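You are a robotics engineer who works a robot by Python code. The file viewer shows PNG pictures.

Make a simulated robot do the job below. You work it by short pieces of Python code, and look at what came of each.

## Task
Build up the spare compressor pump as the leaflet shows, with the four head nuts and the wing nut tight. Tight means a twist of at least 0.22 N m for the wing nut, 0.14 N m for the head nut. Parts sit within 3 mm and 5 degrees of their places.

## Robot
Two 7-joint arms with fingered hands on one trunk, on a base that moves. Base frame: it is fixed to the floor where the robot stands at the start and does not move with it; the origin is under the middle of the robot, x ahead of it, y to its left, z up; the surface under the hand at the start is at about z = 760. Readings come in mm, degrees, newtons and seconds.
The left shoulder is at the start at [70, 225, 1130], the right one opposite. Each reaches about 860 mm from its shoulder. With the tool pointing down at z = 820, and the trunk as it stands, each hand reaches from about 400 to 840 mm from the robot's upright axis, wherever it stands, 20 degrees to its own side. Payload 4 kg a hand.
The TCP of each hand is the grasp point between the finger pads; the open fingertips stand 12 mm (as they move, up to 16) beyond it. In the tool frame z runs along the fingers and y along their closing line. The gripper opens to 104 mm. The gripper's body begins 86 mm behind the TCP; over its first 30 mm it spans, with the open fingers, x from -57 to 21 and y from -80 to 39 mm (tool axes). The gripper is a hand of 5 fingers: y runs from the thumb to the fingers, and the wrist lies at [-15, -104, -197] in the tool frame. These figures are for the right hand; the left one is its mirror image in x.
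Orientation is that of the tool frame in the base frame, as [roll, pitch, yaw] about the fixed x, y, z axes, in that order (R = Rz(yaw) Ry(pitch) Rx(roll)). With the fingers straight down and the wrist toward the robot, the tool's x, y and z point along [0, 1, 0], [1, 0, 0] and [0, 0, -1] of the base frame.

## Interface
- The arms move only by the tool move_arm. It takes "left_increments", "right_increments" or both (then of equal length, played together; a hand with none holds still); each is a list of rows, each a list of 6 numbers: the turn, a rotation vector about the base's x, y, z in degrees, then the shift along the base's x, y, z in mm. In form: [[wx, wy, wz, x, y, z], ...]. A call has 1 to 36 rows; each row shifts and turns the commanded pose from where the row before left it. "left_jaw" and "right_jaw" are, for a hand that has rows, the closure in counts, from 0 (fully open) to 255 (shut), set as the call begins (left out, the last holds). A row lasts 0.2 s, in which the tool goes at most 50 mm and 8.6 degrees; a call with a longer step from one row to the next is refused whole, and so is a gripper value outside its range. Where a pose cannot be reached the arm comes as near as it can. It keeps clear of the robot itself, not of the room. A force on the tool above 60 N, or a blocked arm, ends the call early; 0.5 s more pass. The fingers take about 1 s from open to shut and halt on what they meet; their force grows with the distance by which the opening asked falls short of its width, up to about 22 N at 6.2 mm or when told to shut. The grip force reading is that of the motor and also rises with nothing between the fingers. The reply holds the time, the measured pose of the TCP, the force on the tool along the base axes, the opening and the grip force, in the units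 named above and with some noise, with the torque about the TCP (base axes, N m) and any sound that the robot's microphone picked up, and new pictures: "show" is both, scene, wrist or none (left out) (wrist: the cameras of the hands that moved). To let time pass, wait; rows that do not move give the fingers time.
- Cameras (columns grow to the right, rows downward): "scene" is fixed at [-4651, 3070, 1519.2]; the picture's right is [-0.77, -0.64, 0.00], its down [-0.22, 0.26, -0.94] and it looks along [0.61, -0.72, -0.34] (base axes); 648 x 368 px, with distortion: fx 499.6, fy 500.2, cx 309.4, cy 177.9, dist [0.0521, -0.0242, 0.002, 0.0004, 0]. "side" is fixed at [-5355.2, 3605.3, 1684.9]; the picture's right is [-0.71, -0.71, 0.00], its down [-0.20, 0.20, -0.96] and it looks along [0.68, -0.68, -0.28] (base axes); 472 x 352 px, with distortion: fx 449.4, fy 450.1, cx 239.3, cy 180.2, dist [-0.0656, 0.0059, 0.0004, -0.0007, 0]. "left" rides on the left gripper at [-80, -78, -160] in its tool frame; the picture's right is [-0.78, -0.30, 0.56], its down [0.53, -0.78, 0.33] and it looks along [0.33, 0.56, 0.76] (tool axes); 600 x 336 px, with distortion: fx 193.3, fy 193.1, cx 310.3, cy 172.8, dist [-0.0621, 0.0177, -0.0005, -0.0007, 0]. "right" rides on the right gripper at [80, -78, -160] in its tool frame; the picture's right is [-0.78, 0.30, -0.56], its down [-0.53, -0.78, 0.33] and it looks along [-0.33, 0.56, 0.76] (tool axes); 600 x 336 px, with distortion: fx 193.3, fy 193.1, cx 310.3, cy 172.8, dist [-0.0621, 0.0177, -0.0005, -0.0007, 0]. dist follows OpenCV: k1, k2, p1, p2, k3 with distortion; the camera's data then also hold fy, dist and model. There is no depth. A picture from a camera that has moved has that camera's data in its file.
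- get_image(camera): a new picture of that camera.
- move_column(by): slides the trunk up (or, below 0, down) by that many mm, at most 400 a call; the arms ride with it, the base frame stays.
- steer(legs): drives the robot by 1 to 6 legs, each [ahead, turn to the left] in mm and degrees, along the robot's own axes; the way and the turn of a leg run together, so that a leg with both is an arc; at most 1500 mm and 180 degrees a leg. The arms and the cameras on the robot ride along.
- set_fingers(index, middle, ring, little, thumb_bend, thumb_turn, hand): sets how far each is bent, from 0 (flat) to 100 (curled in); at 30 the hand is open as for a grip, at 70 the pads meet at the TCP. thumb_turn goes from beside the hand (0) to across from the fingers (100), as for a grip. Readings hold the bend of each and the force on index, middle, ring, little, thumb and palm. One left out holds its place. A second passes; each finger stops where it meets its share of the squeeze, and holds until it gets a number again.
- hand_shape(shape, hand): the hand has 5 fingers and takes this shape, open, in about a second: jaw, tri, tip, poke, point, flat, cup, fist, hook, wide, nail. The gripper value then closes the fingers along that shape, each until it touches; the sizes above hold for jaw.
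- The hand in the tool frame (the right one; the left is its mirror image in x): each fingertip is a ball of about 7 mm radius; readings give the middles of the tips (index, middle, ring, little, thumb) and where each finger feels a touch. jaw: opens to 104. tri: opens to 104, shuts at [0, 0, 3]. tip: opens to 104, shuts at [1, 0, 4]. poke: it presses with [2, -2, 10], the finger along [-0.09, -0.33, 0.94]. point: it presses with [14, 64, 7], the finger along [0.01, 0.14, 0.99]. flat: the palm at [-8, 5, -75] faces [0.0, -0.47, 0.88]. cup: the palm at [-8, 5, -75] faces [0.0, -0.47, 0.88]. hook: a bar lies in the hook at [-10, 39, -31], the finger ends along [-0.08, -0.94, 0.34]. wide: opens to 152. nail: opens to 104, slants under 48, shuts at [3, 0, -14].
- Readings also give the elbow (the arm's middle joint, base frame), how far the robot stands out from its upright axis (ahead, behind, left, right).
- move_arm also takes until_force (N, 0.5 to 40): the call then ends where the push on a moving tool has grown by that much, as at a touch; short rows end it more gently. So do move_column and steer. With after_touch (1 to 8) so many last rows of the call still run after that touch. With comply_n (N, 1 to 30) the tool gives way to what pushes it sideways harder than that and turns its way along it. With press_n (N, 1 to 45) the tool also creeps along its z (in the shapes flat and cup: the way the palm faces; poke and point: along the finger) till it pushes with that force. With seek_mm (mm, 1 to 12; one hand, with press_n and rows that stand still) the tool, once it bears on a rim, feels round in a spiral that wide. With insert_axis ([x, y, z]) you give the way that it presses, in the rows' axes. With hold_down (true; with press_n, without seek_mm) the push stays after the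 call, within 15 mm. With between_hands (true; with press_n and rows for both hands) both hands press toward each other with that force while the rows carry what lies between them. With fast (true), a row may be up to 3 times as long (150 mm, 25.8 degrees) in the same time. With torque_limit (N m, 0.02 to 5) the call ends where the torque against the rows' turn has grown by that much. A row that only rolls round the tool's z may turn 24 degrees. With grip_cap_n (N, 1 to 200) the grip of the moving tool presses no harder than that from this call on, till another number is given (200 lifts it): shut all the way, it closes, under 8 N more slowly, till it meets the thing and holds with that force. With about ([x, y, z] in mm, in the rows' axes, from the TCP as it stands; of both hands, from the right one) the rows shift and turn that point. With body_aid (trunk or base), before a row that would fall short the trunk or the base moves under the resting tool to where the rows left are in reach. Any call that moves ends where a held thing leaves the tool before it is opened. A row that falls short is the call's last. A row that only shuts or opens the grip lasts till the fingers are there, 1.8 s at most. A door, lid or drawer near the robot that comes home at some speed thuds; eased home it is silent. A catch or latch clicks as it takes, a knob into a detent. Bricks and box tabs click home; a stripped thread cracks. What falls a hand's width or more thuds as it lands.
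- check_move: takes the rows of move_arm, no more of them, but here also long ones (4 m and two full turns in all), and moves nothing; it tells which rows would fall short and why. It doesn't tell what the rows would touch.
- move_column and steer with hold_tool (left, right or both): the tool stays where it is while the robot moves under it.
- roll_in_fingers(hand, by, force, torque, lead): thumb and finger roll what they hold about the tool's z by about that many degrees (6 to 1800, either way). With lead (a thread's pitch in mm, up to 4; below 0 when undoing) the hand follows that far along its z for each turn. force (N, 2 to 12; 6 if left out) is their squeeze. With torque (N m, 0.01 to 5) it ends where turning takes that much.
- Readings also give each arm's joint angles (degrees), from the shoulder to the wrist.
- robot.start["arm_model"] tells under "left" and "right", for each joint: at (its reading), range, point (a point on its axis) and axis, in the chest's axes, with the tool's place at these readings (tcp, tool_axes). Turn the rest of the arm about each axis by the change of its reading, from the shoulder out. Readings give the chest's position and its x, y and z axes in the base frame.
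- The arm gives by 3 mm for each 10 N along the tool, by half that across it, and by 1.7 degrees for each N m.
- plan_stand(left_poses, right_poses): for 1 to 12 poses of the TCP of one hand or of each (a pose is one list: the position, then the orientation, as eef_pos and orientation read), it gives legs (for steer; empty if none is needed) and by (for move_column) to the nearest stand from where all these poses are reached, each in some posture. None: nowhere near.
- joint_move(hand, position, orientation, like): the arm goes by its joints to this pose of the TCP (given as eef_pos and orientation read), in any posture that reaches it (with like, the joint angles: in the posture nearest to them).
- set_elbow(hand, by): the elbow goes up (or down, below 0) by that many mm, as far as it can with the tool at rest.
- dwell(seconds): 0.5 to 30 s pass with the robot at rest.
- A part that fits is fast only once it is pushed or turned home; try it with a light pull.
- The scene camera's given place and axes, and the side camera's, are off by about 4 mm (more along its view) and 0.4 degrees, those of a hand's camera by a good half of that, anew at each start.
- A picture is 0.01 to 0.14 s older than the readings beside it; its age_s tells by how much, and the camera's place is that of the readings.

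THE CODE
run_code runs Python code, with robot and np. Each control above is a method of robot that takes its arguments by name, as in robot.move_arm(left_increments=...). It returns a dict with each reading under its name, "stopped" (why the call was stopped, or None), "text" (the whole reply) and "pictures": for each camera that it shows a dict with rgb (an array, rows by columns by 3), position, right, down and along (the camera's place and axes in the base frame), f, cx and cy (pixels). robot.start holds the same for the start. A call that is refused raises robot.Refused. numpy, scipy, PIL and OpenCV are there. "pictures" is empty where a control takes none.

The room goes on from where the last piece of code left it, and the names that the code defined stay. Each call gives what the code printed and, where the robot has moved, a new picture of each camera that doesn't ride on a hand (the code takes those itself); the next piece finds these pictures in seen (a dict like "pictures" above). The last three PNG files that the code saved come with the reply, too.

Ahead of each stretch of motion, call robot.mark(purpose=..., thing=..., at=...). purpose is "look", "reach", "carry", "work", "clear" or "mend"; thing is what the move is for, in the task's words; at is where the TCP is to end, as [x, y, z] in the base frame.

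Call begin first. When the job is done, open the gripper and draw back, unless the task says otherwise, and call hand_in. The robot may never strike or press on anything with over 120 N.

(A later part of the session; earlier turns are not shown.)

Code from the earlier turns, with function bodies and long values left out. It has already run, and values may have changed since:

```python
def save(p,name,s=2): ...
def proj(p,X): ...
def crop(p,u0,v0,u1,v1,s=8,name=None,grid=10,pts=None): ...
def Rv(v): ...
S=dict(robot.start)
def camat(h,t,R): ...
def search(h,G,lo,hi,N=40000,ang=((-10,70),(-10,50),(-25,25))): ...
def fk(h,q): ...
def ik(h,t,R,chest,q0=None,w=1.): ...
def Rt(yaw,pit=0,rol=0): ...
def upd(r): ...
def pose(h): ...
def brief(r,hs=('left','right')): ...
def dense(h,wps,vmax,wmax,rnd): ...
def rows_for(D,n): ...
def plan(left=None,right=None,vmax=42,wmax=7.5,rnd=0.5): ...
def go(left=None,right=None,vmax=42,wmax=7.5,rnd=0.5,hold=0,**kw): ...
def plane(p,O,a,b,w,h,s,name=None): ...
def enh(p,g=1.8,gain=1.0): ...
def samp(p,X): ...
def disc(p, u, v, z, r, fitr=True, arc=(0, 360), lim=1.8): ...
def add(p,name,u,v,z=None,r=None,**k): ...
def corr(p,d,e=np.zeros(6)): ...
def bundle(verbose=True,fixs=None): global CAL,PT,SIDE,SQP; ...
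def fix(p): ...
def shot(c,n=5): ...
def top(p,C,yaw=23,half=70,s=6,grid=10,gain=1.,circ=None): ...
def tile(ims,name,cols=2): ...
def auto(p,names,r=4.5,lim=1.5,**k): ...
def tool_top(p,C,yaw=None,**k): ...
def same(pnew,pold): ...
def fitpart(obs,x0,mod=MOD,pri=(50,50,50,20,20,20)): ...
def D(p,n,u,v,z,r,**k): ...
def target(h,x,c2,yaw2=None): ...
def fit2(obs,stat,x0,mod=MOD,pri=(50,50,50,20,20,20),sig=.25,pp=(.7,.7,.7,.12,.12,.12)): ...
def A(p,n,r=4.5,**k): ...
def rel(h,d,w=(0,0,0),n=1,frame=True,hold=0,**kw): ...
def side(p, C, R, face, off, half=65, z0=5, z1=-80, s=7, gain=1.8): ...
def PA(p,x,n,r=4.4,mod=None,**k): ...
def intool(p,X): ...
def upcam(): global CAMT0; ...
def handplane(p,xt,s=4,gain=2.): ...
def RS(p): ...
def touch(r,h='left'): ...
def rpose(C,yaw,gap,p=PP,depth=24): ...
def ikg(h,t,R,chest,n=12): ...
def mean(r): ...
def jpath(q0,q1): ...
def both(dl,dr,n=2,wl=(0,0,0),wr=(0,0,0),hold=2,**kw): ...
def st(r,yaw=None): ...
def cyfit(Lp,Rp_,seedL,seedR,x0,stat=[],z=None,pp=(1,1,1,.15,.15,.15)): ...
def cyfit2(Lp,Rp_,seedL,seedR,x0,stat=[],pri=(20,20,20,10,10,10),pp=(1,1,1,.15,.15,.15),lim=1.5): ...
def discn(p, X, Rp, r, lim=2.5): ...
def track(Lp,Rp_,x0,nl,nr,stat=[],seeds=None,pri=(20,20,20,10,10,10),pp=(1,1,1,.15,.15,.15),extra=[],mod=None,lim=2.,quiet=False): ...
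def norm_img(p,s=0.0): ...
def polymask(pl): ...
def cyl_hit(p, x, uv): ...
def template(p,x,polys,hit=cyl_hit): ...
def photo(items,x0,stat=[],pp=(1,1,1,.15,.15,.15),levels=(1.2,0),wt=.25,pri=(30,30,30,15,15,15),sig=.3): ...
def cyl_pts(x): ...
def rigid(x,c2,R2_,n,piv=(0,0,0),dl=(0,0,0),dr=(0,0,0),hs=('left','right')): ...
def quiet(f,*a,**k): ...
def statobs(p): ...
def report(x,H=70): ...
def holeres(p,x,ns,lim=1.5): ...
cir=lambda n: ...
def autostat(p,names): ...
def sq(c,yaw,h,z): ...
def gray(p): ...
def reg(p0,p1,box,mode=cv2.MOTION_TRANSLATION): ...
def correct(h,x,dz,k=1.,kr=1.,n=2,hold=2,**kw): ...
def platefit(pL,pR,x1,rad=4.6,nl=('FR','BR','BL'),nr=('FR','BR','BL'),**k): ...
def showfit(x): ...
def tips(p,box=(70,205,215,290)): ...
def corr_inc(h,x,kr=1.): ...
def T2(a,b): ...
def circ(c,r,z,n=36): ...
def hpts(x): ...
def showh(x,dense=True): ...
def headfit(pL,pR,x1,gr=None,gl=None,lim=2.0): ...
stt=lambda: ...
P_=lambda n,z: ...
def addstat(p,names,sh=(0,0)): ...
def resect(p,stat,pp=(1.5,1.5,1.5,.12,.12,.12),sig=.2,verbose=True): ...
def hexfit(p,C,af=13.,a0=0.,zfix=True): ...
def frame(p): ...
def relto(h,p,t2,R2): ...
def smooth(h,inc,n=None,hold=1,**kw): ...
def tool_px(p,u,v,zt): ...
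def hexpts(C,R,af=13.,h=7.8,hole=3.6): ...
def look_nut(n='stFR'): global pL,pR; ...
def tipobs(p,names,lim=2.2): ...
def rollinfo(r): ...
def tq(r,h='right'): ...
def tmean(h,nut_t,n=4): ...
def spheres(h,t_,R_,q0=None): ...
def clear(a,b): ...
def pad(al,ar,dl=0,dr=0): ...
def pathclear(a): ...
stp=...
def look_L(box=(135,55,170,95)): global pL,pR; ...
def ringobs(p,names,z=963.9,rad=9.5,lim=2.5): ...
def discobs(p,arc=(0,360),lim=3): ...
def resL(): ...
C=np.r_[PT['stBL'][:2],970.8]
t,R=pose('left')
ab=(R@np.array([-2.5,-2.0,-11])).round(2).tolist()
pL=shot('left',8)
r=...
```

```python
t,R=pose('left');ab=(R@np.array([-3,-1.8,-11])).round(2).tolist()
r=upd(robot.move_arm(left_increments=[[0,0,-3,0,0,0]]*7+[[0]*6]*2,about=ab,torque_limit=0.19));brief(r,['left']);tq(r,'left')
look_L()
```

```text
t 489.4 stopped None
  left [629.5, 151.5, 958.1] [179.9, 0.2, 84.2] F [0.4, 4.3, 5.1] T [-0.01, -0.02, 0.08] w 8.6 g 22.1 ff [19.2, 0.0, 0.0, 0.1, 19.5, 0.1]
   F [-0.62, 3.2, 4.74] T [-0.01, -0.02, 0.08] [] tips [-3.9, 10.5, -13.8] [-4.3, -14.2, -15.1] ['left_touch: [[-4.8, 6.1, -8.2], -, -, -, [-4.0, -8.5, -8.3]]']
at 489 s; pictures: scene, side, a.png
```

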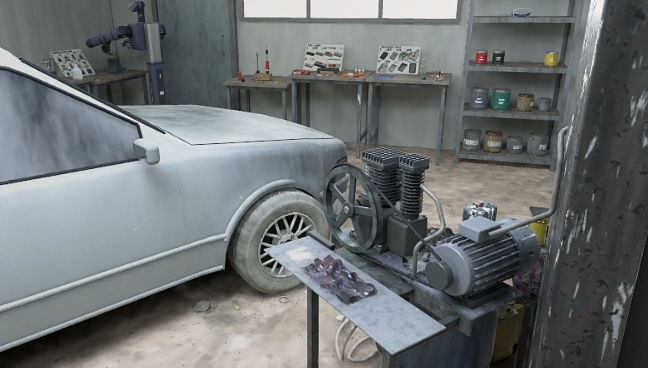

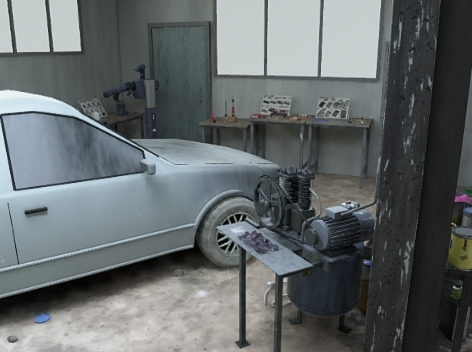

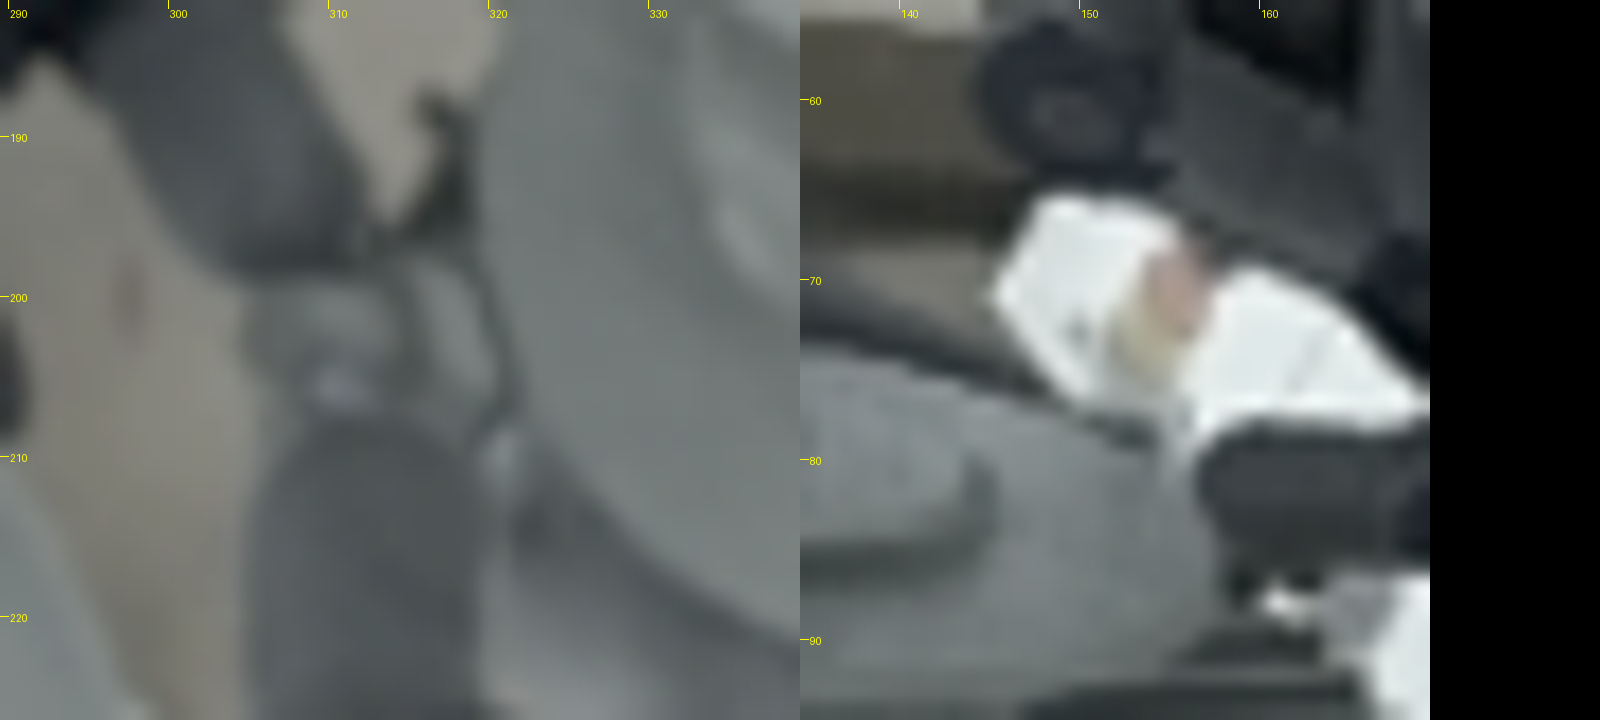

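```python
t,R=pose('left');ab=(R@np.array([-3.5,-1.6,-11])).round(2).tolist()
r=upd(robot.move_arm(left_increments=[[0,0,-3,0,0.08,0]]*8+[[0]*6]*1,about=ab,torque_limit=0.13));brief(r,['left']);tq(r,'left')
tmean('left',[-3.5,-1.6,-11],3);print(touch(S))
look_L()
```

```text
t 491.5 stopped None
  left [631.6, 149.8, 961.5] [179.7, 0.1, 60.5] F [-1.4, 3.0, 11.1] T [-0.03, 0.02, -0.03] w 4.6 g 22.5 ff [17.1, 0.0, 0.1, 0.0, 18.5, 0.0]
   F None T [-0.03, 0.02, -0.03] [] tips [-3.8, 6.5, -14.6] [-3.2, -11.1, -15.4] ['left_touch: [[-4.3, 1.8, -9.2], -, -, -, [-4.3, -6.0, -9.3]]']
torque on nut [-0.023, 0.007, -0.013] mean -0.009 F [-0.2, 2.2, 10.3]
['left_touch: [[-4.3, 0.9, -8.6], -, -, -, [-4.8, -6.4, -8.8]]']
at 493 s; pictures: scene, side, a.png
```

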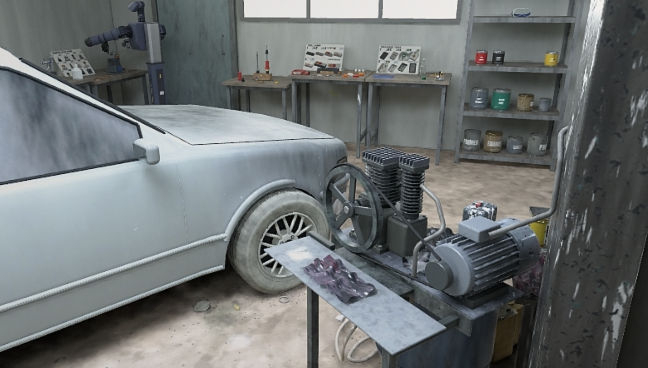

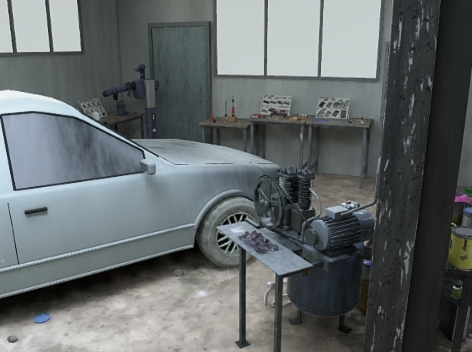

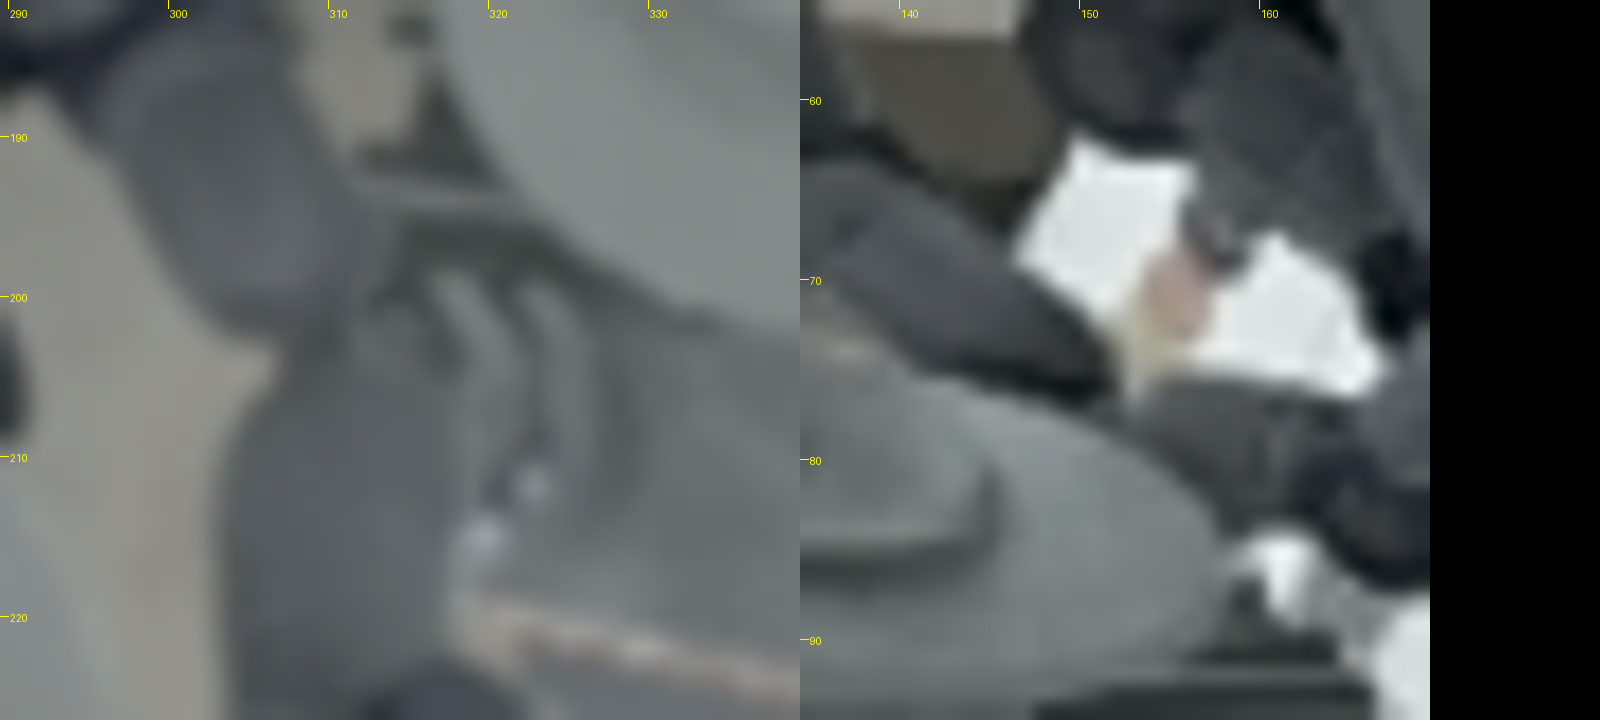

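```python
robot.mark(purpose="mend",thing="head nut",at=[630.8,149.2,959.5])
t,R=pose('left');ab=(R@np.array([-2.5,-2.0,-11])).round(2).tolist()
r=upd(robot.move_arm(left_increments=[[0,0,0,0,0,2],[0,0,0,0,-0.3,1.2]]+[[0,0,a_,0,-0.05,0] for a_ in (3,6,6,5,3)],about=ab,left_jaw=207));brief(r,['left']);print(r['left_fingertips'],touch(r))
pL=shot('left',16);pR=shot('right',12)
resL();print('stud in tool',intool(pL,PT['stBL'])[:2])
C=np.r_[PT['stBL'][:2],970.8];print(hexfit(pL,C))
tile([crop(enh(pL,1.7,1.15),290,182,340,227,16),top(enh(pL,1.7,1.15),C,yaw=0,half=16,s=25,grid=0,circ=[(0,0,7.5),(0,0,4)])],'b.png')
```

```text
t 494.7 stopped None
  left [630.8, 148.7, 960.1] [179.8, 0.3, 83.0] F [0.3, -0.2, 0.3] T [0.03, -0.01, 0.0] w 20.1 g 0.0 ff [0.0, 0.0, 0.0, 0.0, 0.0, 0.0]
[[-2.9, 17.2, -13.9], [9.3, -3.6, -47.2], [24.9, -7.0, -56.0], [36.0, -7.6, -62.2], [-2.7, -18.7, -15.1]] []
resect [-0.23, 0.82, -1.06, 0.09, 0.04, 0.11] bstFL(-0.4,0.1) bstFR(0.1,0.1) disc(0.1,-0.5) disc(0.1,-0.5) cst(-0.0,0.3)
stud in tool (array([ -2.6,  -3. , -16.7]), array([631.9, 148.6, 960.6]))
[ 0.3  0.3  9.4 13.5]
at 495 s; pictures: scene, side, b.png
```

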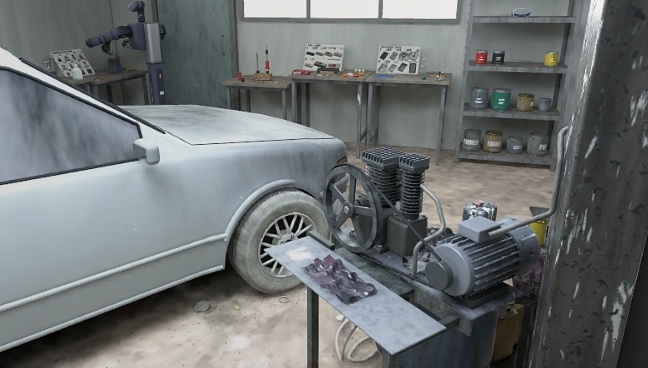

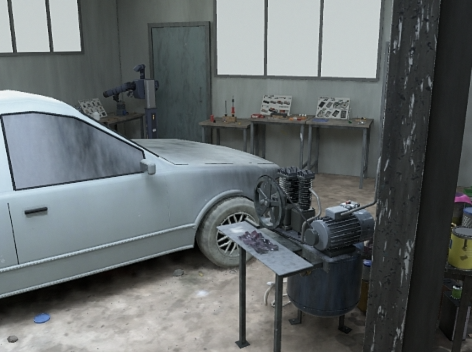

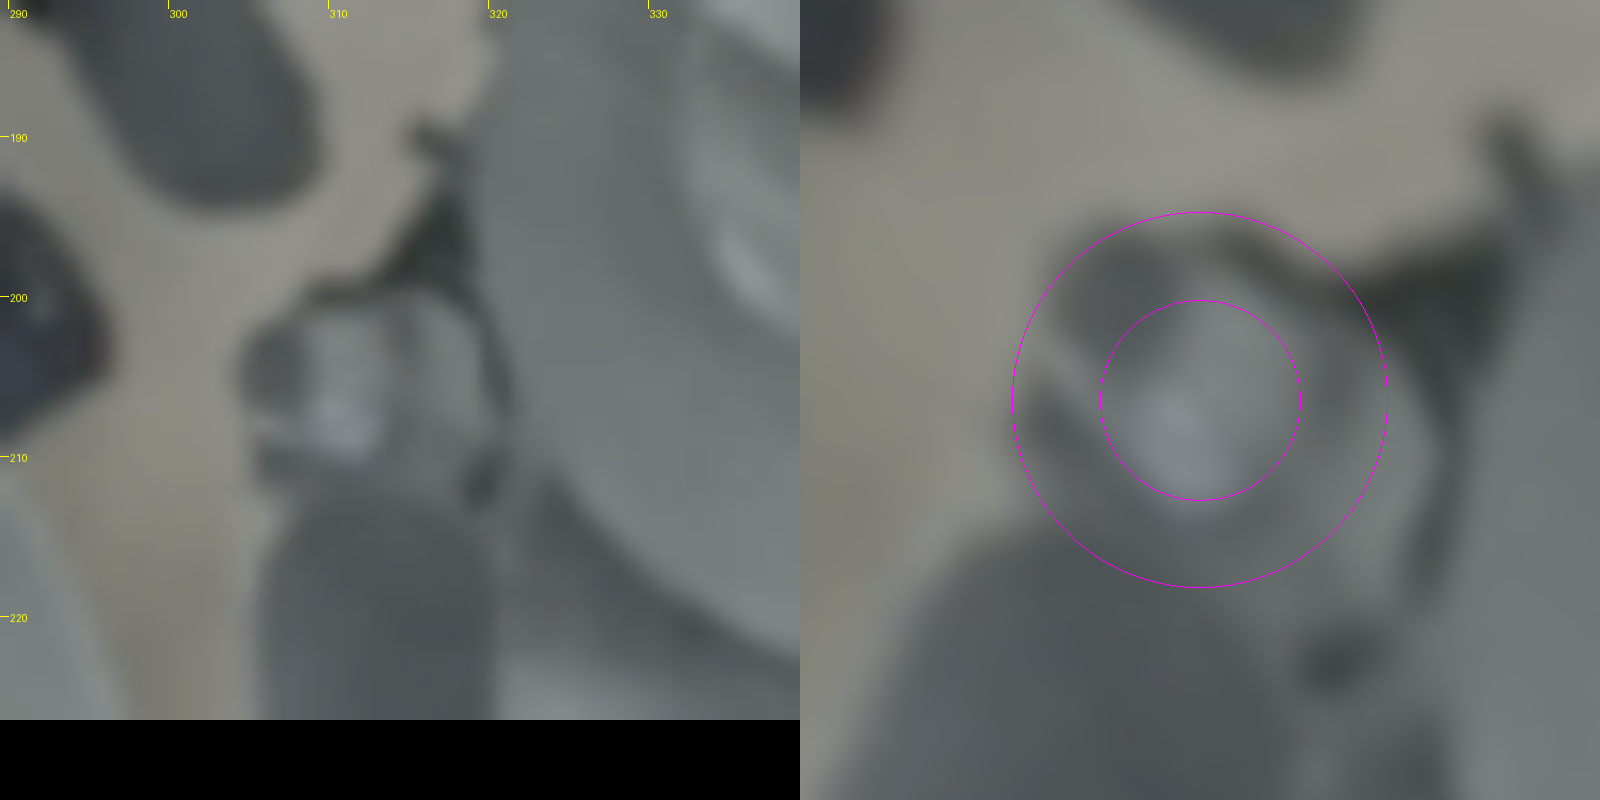

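```python
robot.mark(purpose="work",thing="head nut",at=[630.3,149.5,959.3])
t,R=pose('left');ab=(R@np.array([-2.6,-3.0,-11])).round(2).tolist()
sh=Rt(11)@np.array([0.3,-0.9,1.2])
w=np.array([3,6,6,3.])/18
r=upd(robot.move_arm(left_increments=[np.r_[0,0,18*k,sh*k].round(3).tolist() for k in w],about=ab));brief(r,['left'])
r=upd(robot.move_arm(left_increments=[[0]*6]*8,left_jaw=255,grip_cap_n=200));brief(r,['left']);tq(r,'left')
look_L()
```

```text
t 495.9 stopped None
  left [628.0, 149.7, 958.0] [179.9, -0.1, 101.1] F [-0.5, -0.2, 0.9] T [-0.01, 0.0, 0.0] w 20.1 g 0.0 ff [0.0, 0.0, 0.0, 0.0, 0.0, 0.0]
t 498.4 stopped None
  left [630.7, 151.8, 963.2] [179.7, 0.3, 101.2] F [0.6, 4.7, 10.9] T [-0.09, -0.03, 0.02] w 2.8 g 22.1 ff [18.3, 0.0, 0.0, 0.0, 18.9, 0.0]
   F [0.98, 2.14, 4.76] T [-0.09, -0.03, 0.02] [] tips [-4.3, 5.8, -14.0] [-1.8, -11.2, -16.7] ['left_touch: [[-4.3, 1.1, -9.0], -, -, -, [-2.5, -6.1, -8.8]]']
at 498 s; pictures: scene, side, a.png
```

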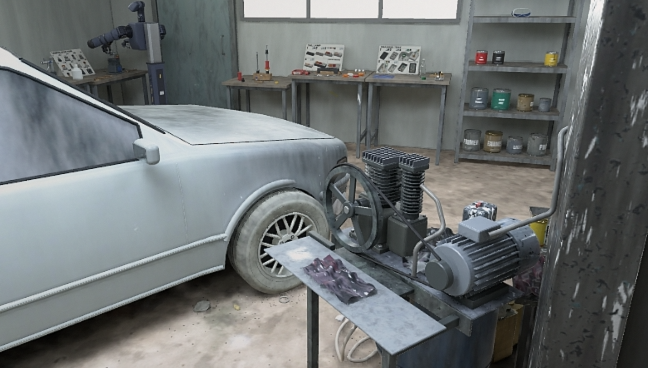

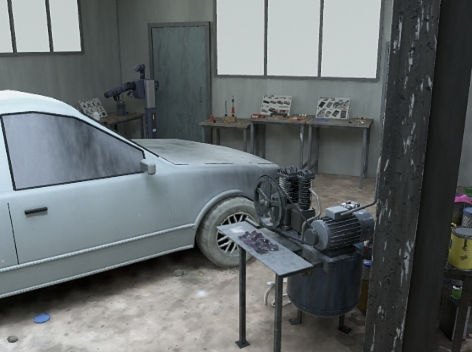

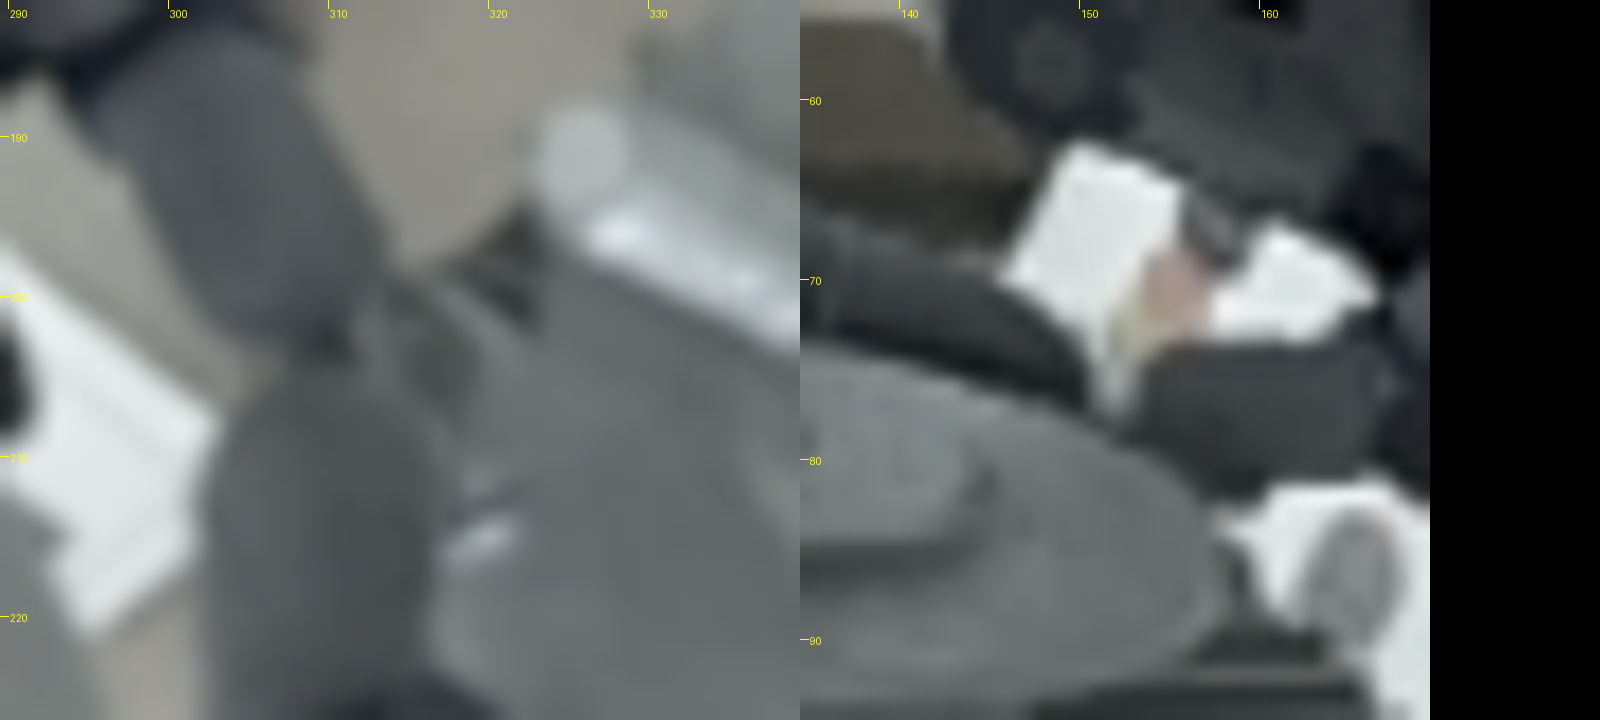

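```python
robot.mark(purpose="mend",thing="head nut",at=[629.5,150,957.5])
r=upd(robot.move_arm(left_increments=[[0,0,0,0,0,0]]*3,left_jaw=207));brief(r,['left'])
pL=shot('left',16);resL();s_t,t_,R_=intool(pL,PT['stBL']);print('stud in tool',s_t,t_)
C=np.r_[PT['stBL'][:2],970.8];print(hexfit(pL,C,a0=10))
tile([crop(enh(pL,1.7,1.15),290,182,340,227,16),top(enh(pL,1.7,1.15),C,yaw=0,half=16,s=25,grid=0,circ=[(0,0,7.5),(0,0,4)])],'b.png')
crop(enh(pL,1.4),290,135,440,300,6,'a.png',pts=stp+sum([circ(PT[n],9.5,963.9,20) for n in ['stFL','stBR','stFR']],[])+circ(PT['cst'],28,983.5,40))
```

```text
t 500.8 stopped None
  left [631.1, 151.8, 963.7] [179.7, 0.3, 101.2] F [0.3, -0.6, 0.3] T [-0.04, 0.0, 0.0] w 18.8 g 0.0 ff [0.0, 0.1, 0.0, 0.0, 0.0, 0.0]
resect [-0.47, 0.38, -0.37, -0.14, -0.05, 0.11] bstFL(0.6,0.3) bstFR(-0.2,0.5) disc(-0.2,-0.1) disc(-0.2,-0.1) cst(0.2,-0.6)
stud in tool [ -3.8  -3.9 -13.8] [631.7 151.  963.6]
[ 0.3  0.2 -8.2 13.8]
at 501 s; pictures: scene, side, b.png, a.png
```

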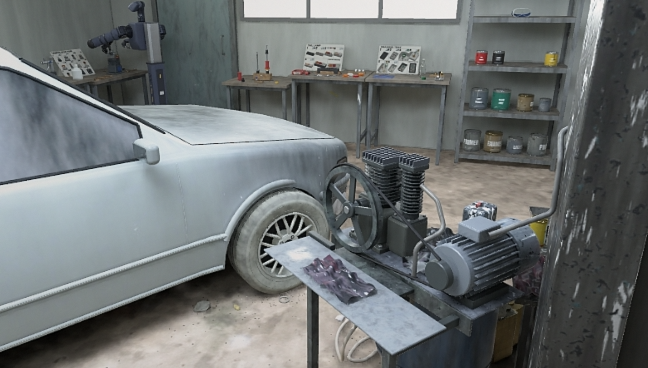

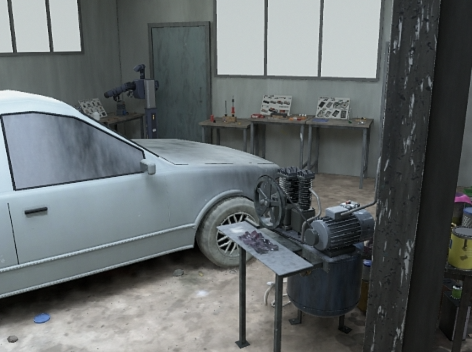

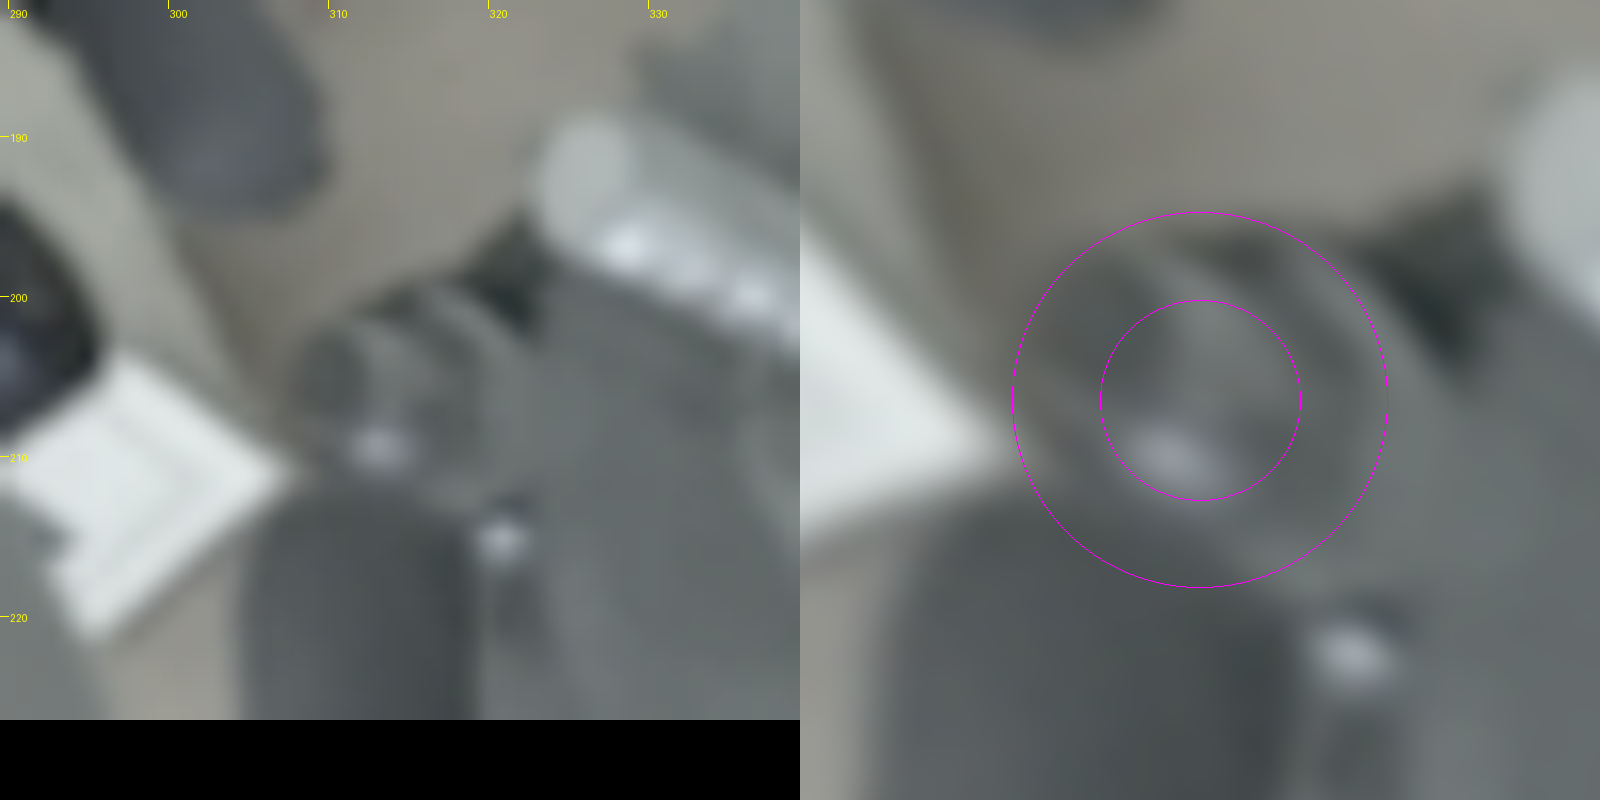

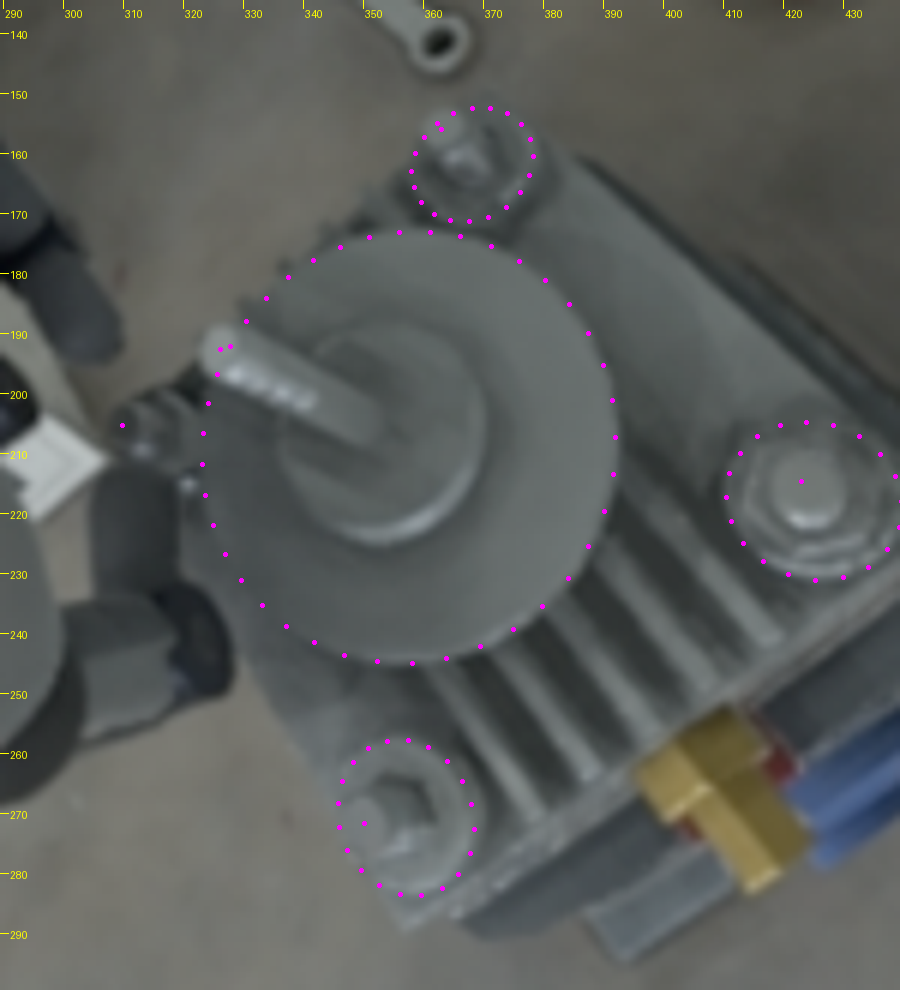

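```python
robot.mark(purpose="work",thing="head nut",at=[629.5,150,957.5])
R2=Rt(12,5);NC=np.r_[PT['stBL'][:2],967.5];t2=NC-R2@np.array([-3.2,-1.6,-10.2])
inc=relto('left',pL,t2,R2);print(inc)
w=[.25,.35,.25,.15]
r=upd(robot.move_arm(left_increments=[(inc*k).round(3).tolist() for k in w]+[[0]*6],until_force=4));brief(r,['left']);tq(r,'left')
pL=shot('left',12);resL();print('nut in tool',intool(pL,NC)[:2])
for cap in (6,12):
    r=upd(robot.move_arm(left_increments=[[0]*6]*4,left_jaw=255,grip_cap_n=cap));brief(r,['left']);tq(r,'left')
    if r['left_grip_width']<6.5: break
look_L();resL();print('nut in tool',intool(pL,NC)[:2])
```

```text
[ 1.1 -4.9  0.8 -1.4 -0.9 -6.1]
t 501.9 stopped None
  left [628.8, 149.8, 952.4] [175.2, 0.2, 101.8] F [0.8, 0.7, 0.7] T [0.02, -0.01, 0.02] w 18.8 g 0.1 ff [0.0, 0.0, 0.0, 0.0, 0.1, 0.0]
   F None T [0.02, -0.01, 0.02] [] tips [-1.9, 17.3, -13.3] [-1.9, -17.1, -16.5] []
resect [-0.25, 0.89, -0.1, -0.02, -0.05, -0.02] bstFL(0.7,0.3) bstFR(-0.1,0.2) disc(-0.2,-0.5) disc(-0.2,-0.5) cst(0.2,0.1)
nut in tool (array([ -2.4,   0.4, -14.3]), array([628.9, 149. , 953.2]))
t 506.1 stopped None
  left [629.2, 149.2, 957.7] [174.8, 0.5, 101.7] F [5.6, 0.3, 6.3] T [-0.06, 0.06, -0.03] w 10.8 g 5.5 ff [2.3, 0.1, 0.0, 0.1, 0.1, 0.0]
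   F [2.08, 1.13, 4.75] T [-0.06, 0.06, -0.03] [] tips [-2.7, 12.1, -14.6] [-1.9, -13.2, -15.7] ['left_touch: [[-1.1, 7.1, -9.9], -, -, -, -]']
t 507.5 stopped None
  left [629.1, 148.8, 957.3] [175.1, 0.7, 102.0] F [1.4, -0.4, 8.0] T [-0.28, 0.04, 0.03] w 10.2 g 12.3 ff [0.0, 0.0, 0.0, 0.1, 0.0, 0.1]
   F [1.87, 0.19, 7.52] T [-0.28, 0.04, 0.03] [] tips [-4.3, 11.2, -14.0] [-3.0, -12.4, -17.0] []
resect [-0.63, 0.17, -0.62, -0.01, -0.01, -0.0] bstFL(0.6,0.2) bstFR(-0.2,0.5) disc(-0.1,-0.5) disc(-0.1,-0.5) cst(0.0,0.1)
nut in tool (array([ -1.8,  -0.2, -11. ]), array([629.3, 148.3, 956.5]))
at 507 s; pictures: scene, side, a.png
```

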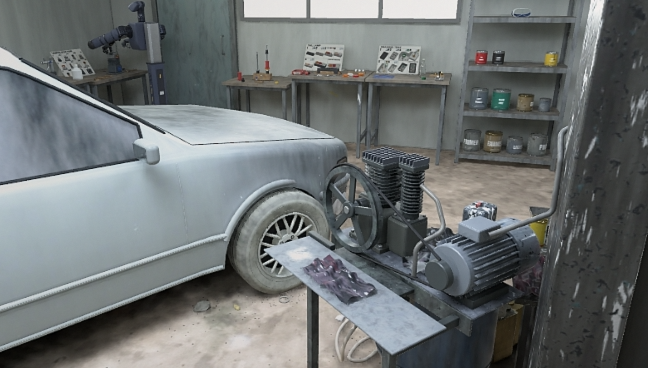

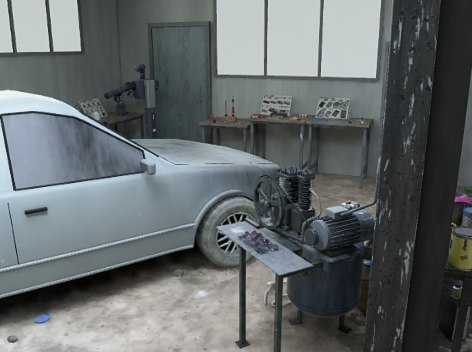

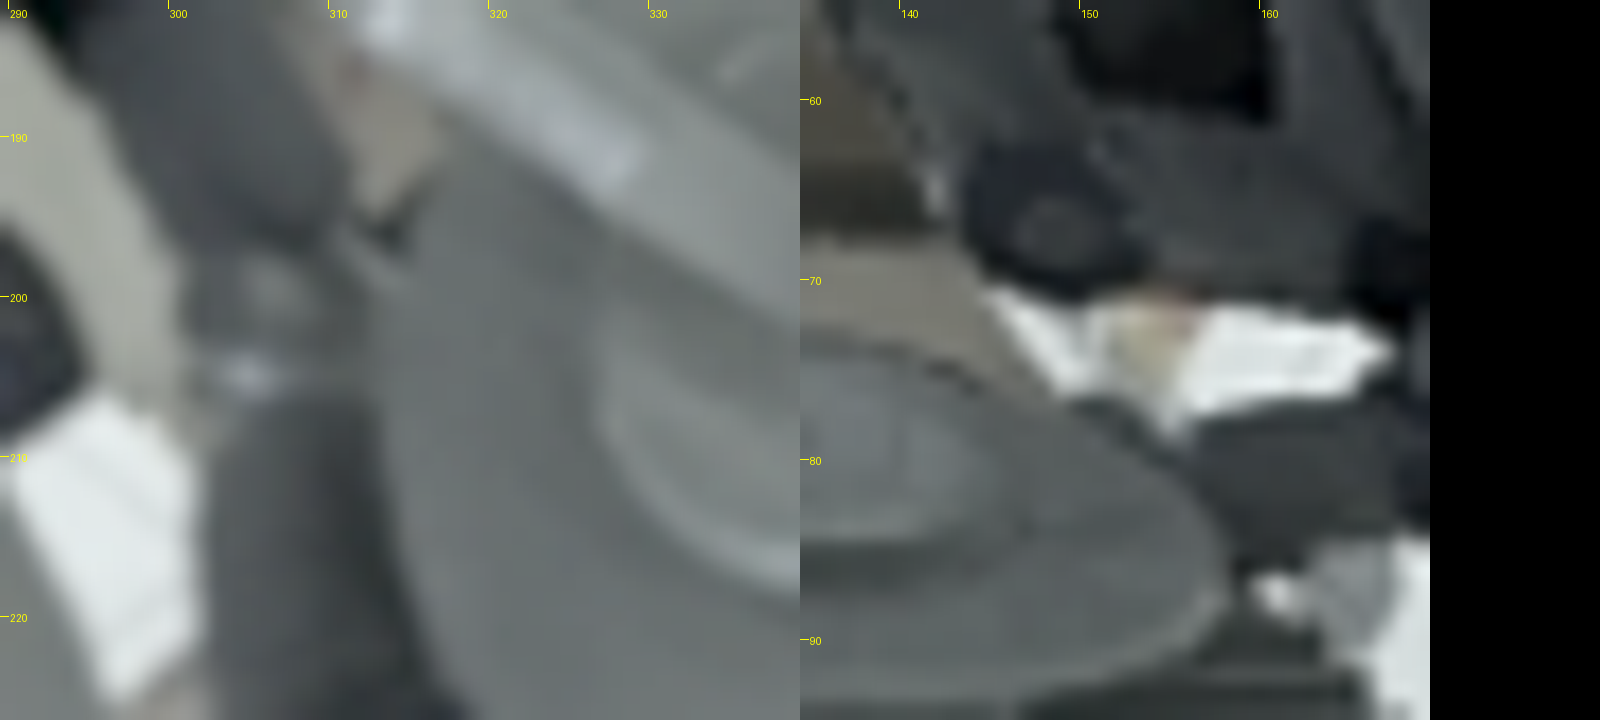

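```python
for i in range(3):
    r=upd(robot.dwell(seconds=0.5));brief(r,['left']);tq(r,'left')
pR=shot('right',10);pL=shot('left',10)
crop(enh(pR,1.3),70,0,220,130,7,'a.png');crop(enh(pL,1.5),240,140,400,300,6,'b.png')
```

```text
t 508.0 stopped None
  left [629.5, 148.9, 957.5] [175.0, 0.6, 102.0] F [3.4, 0.0, 8.8] T [-0.28, -0.01, 0.06] w 9.5 g 12.3 ff [0.0, 0.0, 0.0, 0.1, 0.1, 0.0]
   F [2.89, -0.04, 7.67] T [-0.28, -0.01, 0.06] [] tips [-4.3, 11.2, -14.0] [-1.9, -11.7, -17.1] []
t 508.5 stopped None
  left [629.6, 148.9, 957.6] [175.0, 0.6, 102.0] F [1.4, 0.4, 9.4] T [-0.26, 0.01, 0.09] w 9.3 g 11.8 ff [0.0, 0.0, 0.0, 0.0, 0.0, 0.0]
   F [2.84, 0.18, 8.17] T [-0.26, 0.01, 0.09] [] tips [-2.7, 11.0, -14.4] [-1.9, -11.7, -17.1] []
t 509.0 stopped None
  left [628.8, 149.0, 955.4] [175.1, 0.6, 101.9] F [3.9, -0.7, 6.7] T [-0.27, 0.02, -0.03] w 9.8 g 12.7 ff [0.1, 0.0, 0.1, 0.0, 0.0, 0.1]
   F [2.52, 0.04, 7.4] T [-0.27, 0.02, -0.03] [] tips [-2.7, 11.0, -14.4] [-1.9, -11.7, -17.1] []
at 509 s; pictures: scene, side, a.png, b.png
```

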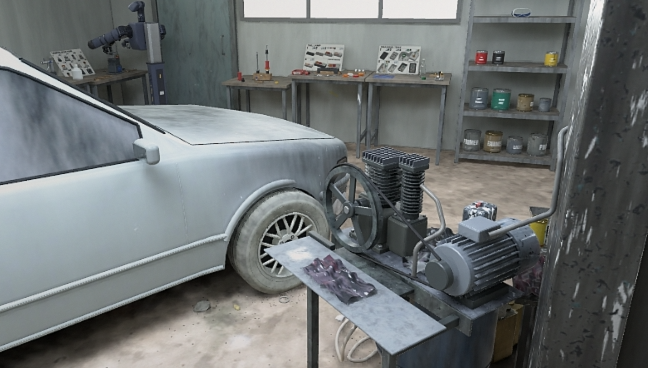

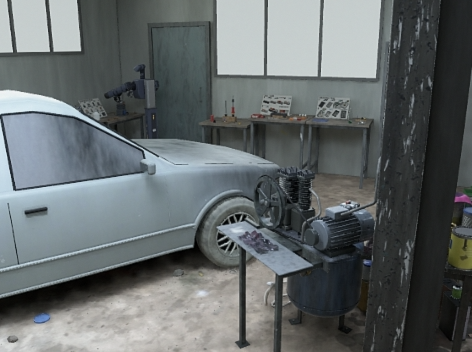

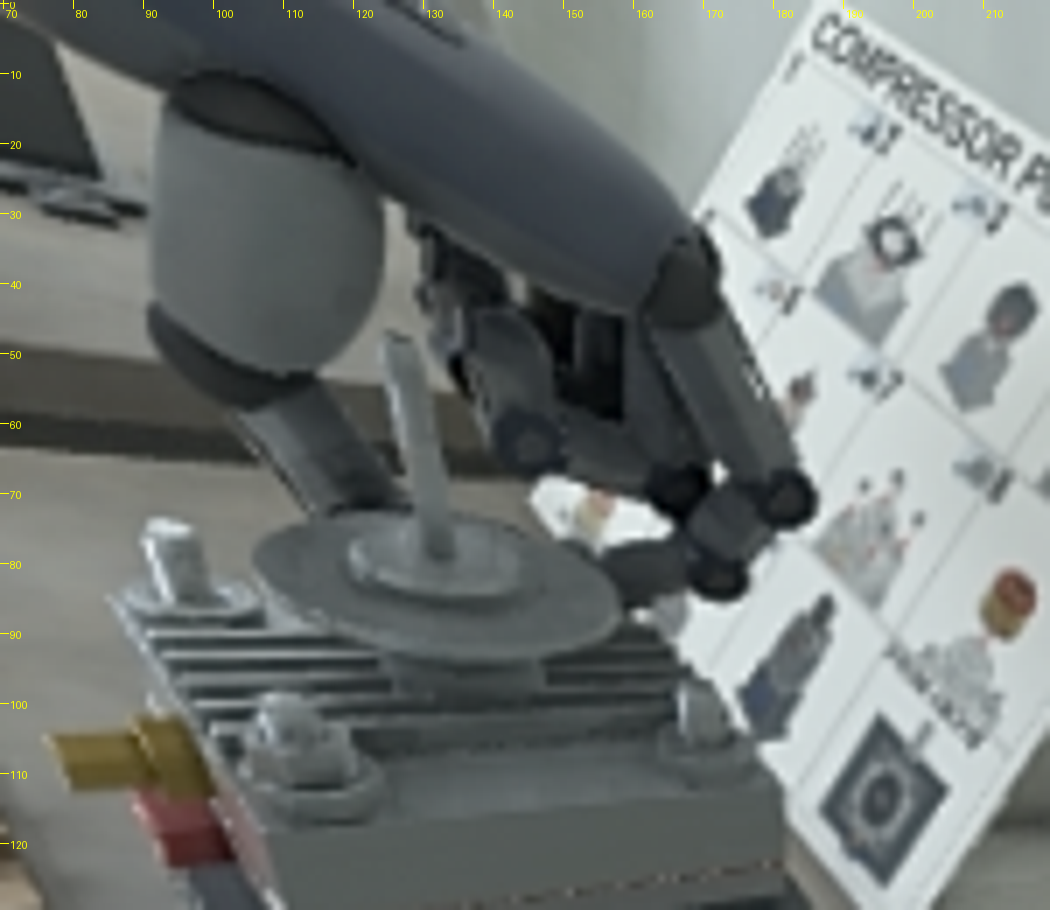

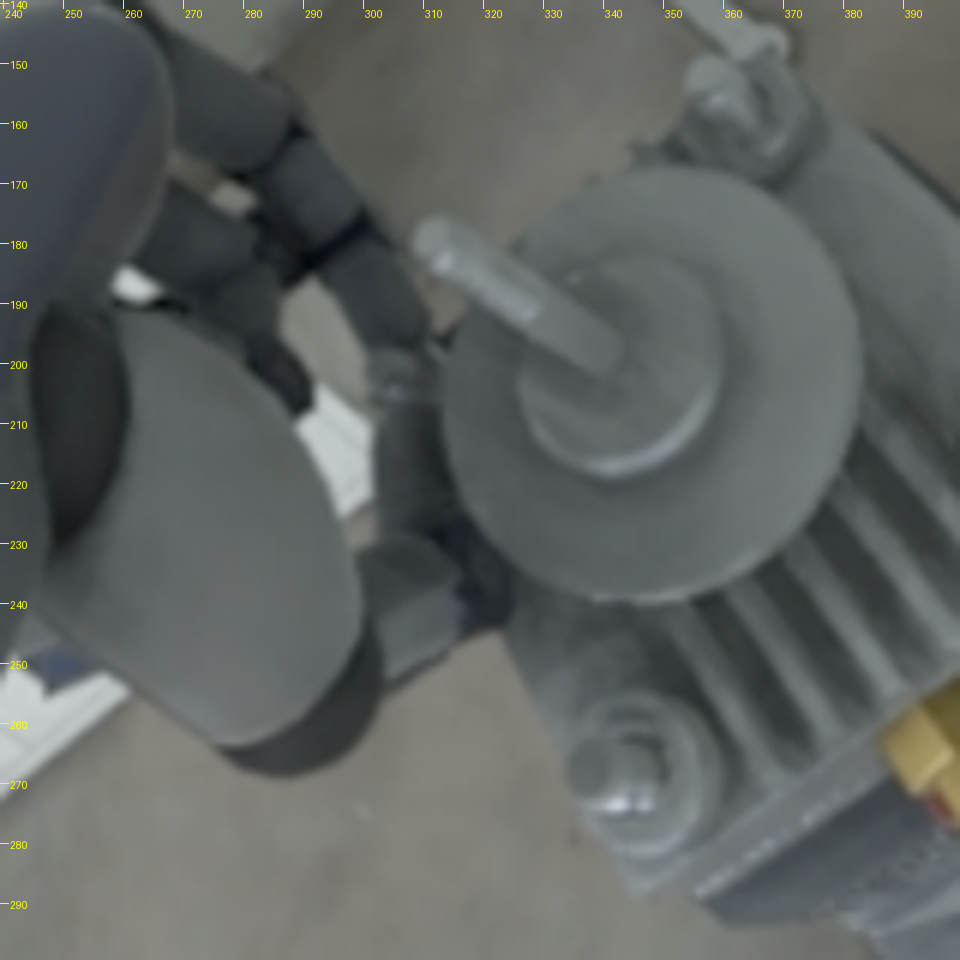

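```python
import inspect
look_L()
save(enh(pL,1.5,1.1),'b.png',2); save(enh(pR,1.3,1.),'c.png',2)
print({k:S[k] for k in S if k.startswith('left') })
print({k:np.round(v,1).tolist() for k,v in PT.items()})
```

```text
{'left_eef_pos': [628.8, 149.0, 955.4], 'left_orientation': [175.1, 0.6, 101.9], 'left_contact_force': [3.9, -0.7, 6.7], 'left_torque': [-0.27, 0.02, -0.03], 'left_grip_width': 9.8, 'left_grip_force': 12.7, 'left_shape': 'nail', 'left_bend': [74.0, 100.0, 100.0, 100.0, 50.0, 100.0], 'left_finger forces': [0.1, 0.0, 0.1, 0.0, 0.0, 0.1], 'left_fingertips': [[-2.7, 11.0, -14.4], [8.0, -2.0, -58.3], [25.0, -3.7, -65.6], [38.4, -4.8, -69.8], [-1.9, -11.7, -17.1]], 'left_joint angles': [60.5, 41.2, -70.3, 119.9, 28.8, -93.8, 80.1], 'left_elbow': [400.7, 429.0, 1096.2], "left joints allow a turn about the tool's z of": [240.0, -90.0], 'left_mean force': [2.52, 0.04, 7.4], 'left_touch': [[-1.1, 7.1, -9.9], None, None, None, None]}
{'dBL': [634.5, 161.6, 857.5], 'dBR': [669.0, 79.7, 855.1], 'dFL': [552.4, 126.8, 854.8], 'dFR': [587.8, 44.1, 856.2], 'filt': [798.9, -1.0, 788.1], 'ftFR': [584.7, 9.5, 767.6], 'g1C': [399.8, 319.2, 774.0], 'lfBR': [706.2, 284.7, 762.6], 'lid': [816.0, -102.2, 779.8], 'nut1': [623.7, -38.0, 776.2], 'nut2': [633.5, -79.4, 776.3], 'nut3': [657.3, -108.2, 775.9], 'nut4': [669.2, -149.3, 776.7], 'pist': [610.8, 102.3, 895.8], 'ring': [810.0, 117.5, 769.4], 'g1BR': [442.8, 301.6, 775.4], 'g1BL': [417.1, 362.4, 775.4], 'g1FL': [356.3, 336.6, 775.4], 'g1FR': [382.1, 275.9, 775.4], 'vpBR': [400.8, 401.1, 781.7], 'vpBL': [374.9, 461.8, 781.7], 'vpFL': [314.2, 436.0, 781.7], 'vpFR': [340.1, 375.3, 781.7], 'g2BR': [358.5, 500.3, 775.1], 'g2BL': [332.8, 561.1, 775.1], 'g2FL': [272.0, 535.4, 775.1], 'g2FR': [297.7, 474.6, 775.1], 'hdBR': [598.0, 463.6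, 785.7], 'hdBL': [569.0, 522.9, 785.7], 'hdFL': [509.7, 493.9, 785.7], 'hdFR': [538.7, 434.6, 785.7], 'stBR': [654.6, 85.8, 977.4], 'stBL': [628.6, 146.5, 977.4], 'stFL': [567.9, 120.5, 977.4], 'stFR': [594.0, 59.8, 977.4], 'cyA': [595.3, 312.5, 831.5], 'cyD': [545.1, 355.3, 831.5], 'cyC': [502.3, 305.2, 831.5], 'cyB': [552.4, 262.3, 831.5], 'cst': [612.0, 103.0, 1028.3], 'wn': [697.7, -179.7, 777.8], 'disc': [612.0, 103.0, 983.5], 'bstFL': [567.9, 120.5, 963.9], 'bstFR': [594.0, 59.8, 963.9]}
at 509 s; pictures: a.png, b.png, c.png
```

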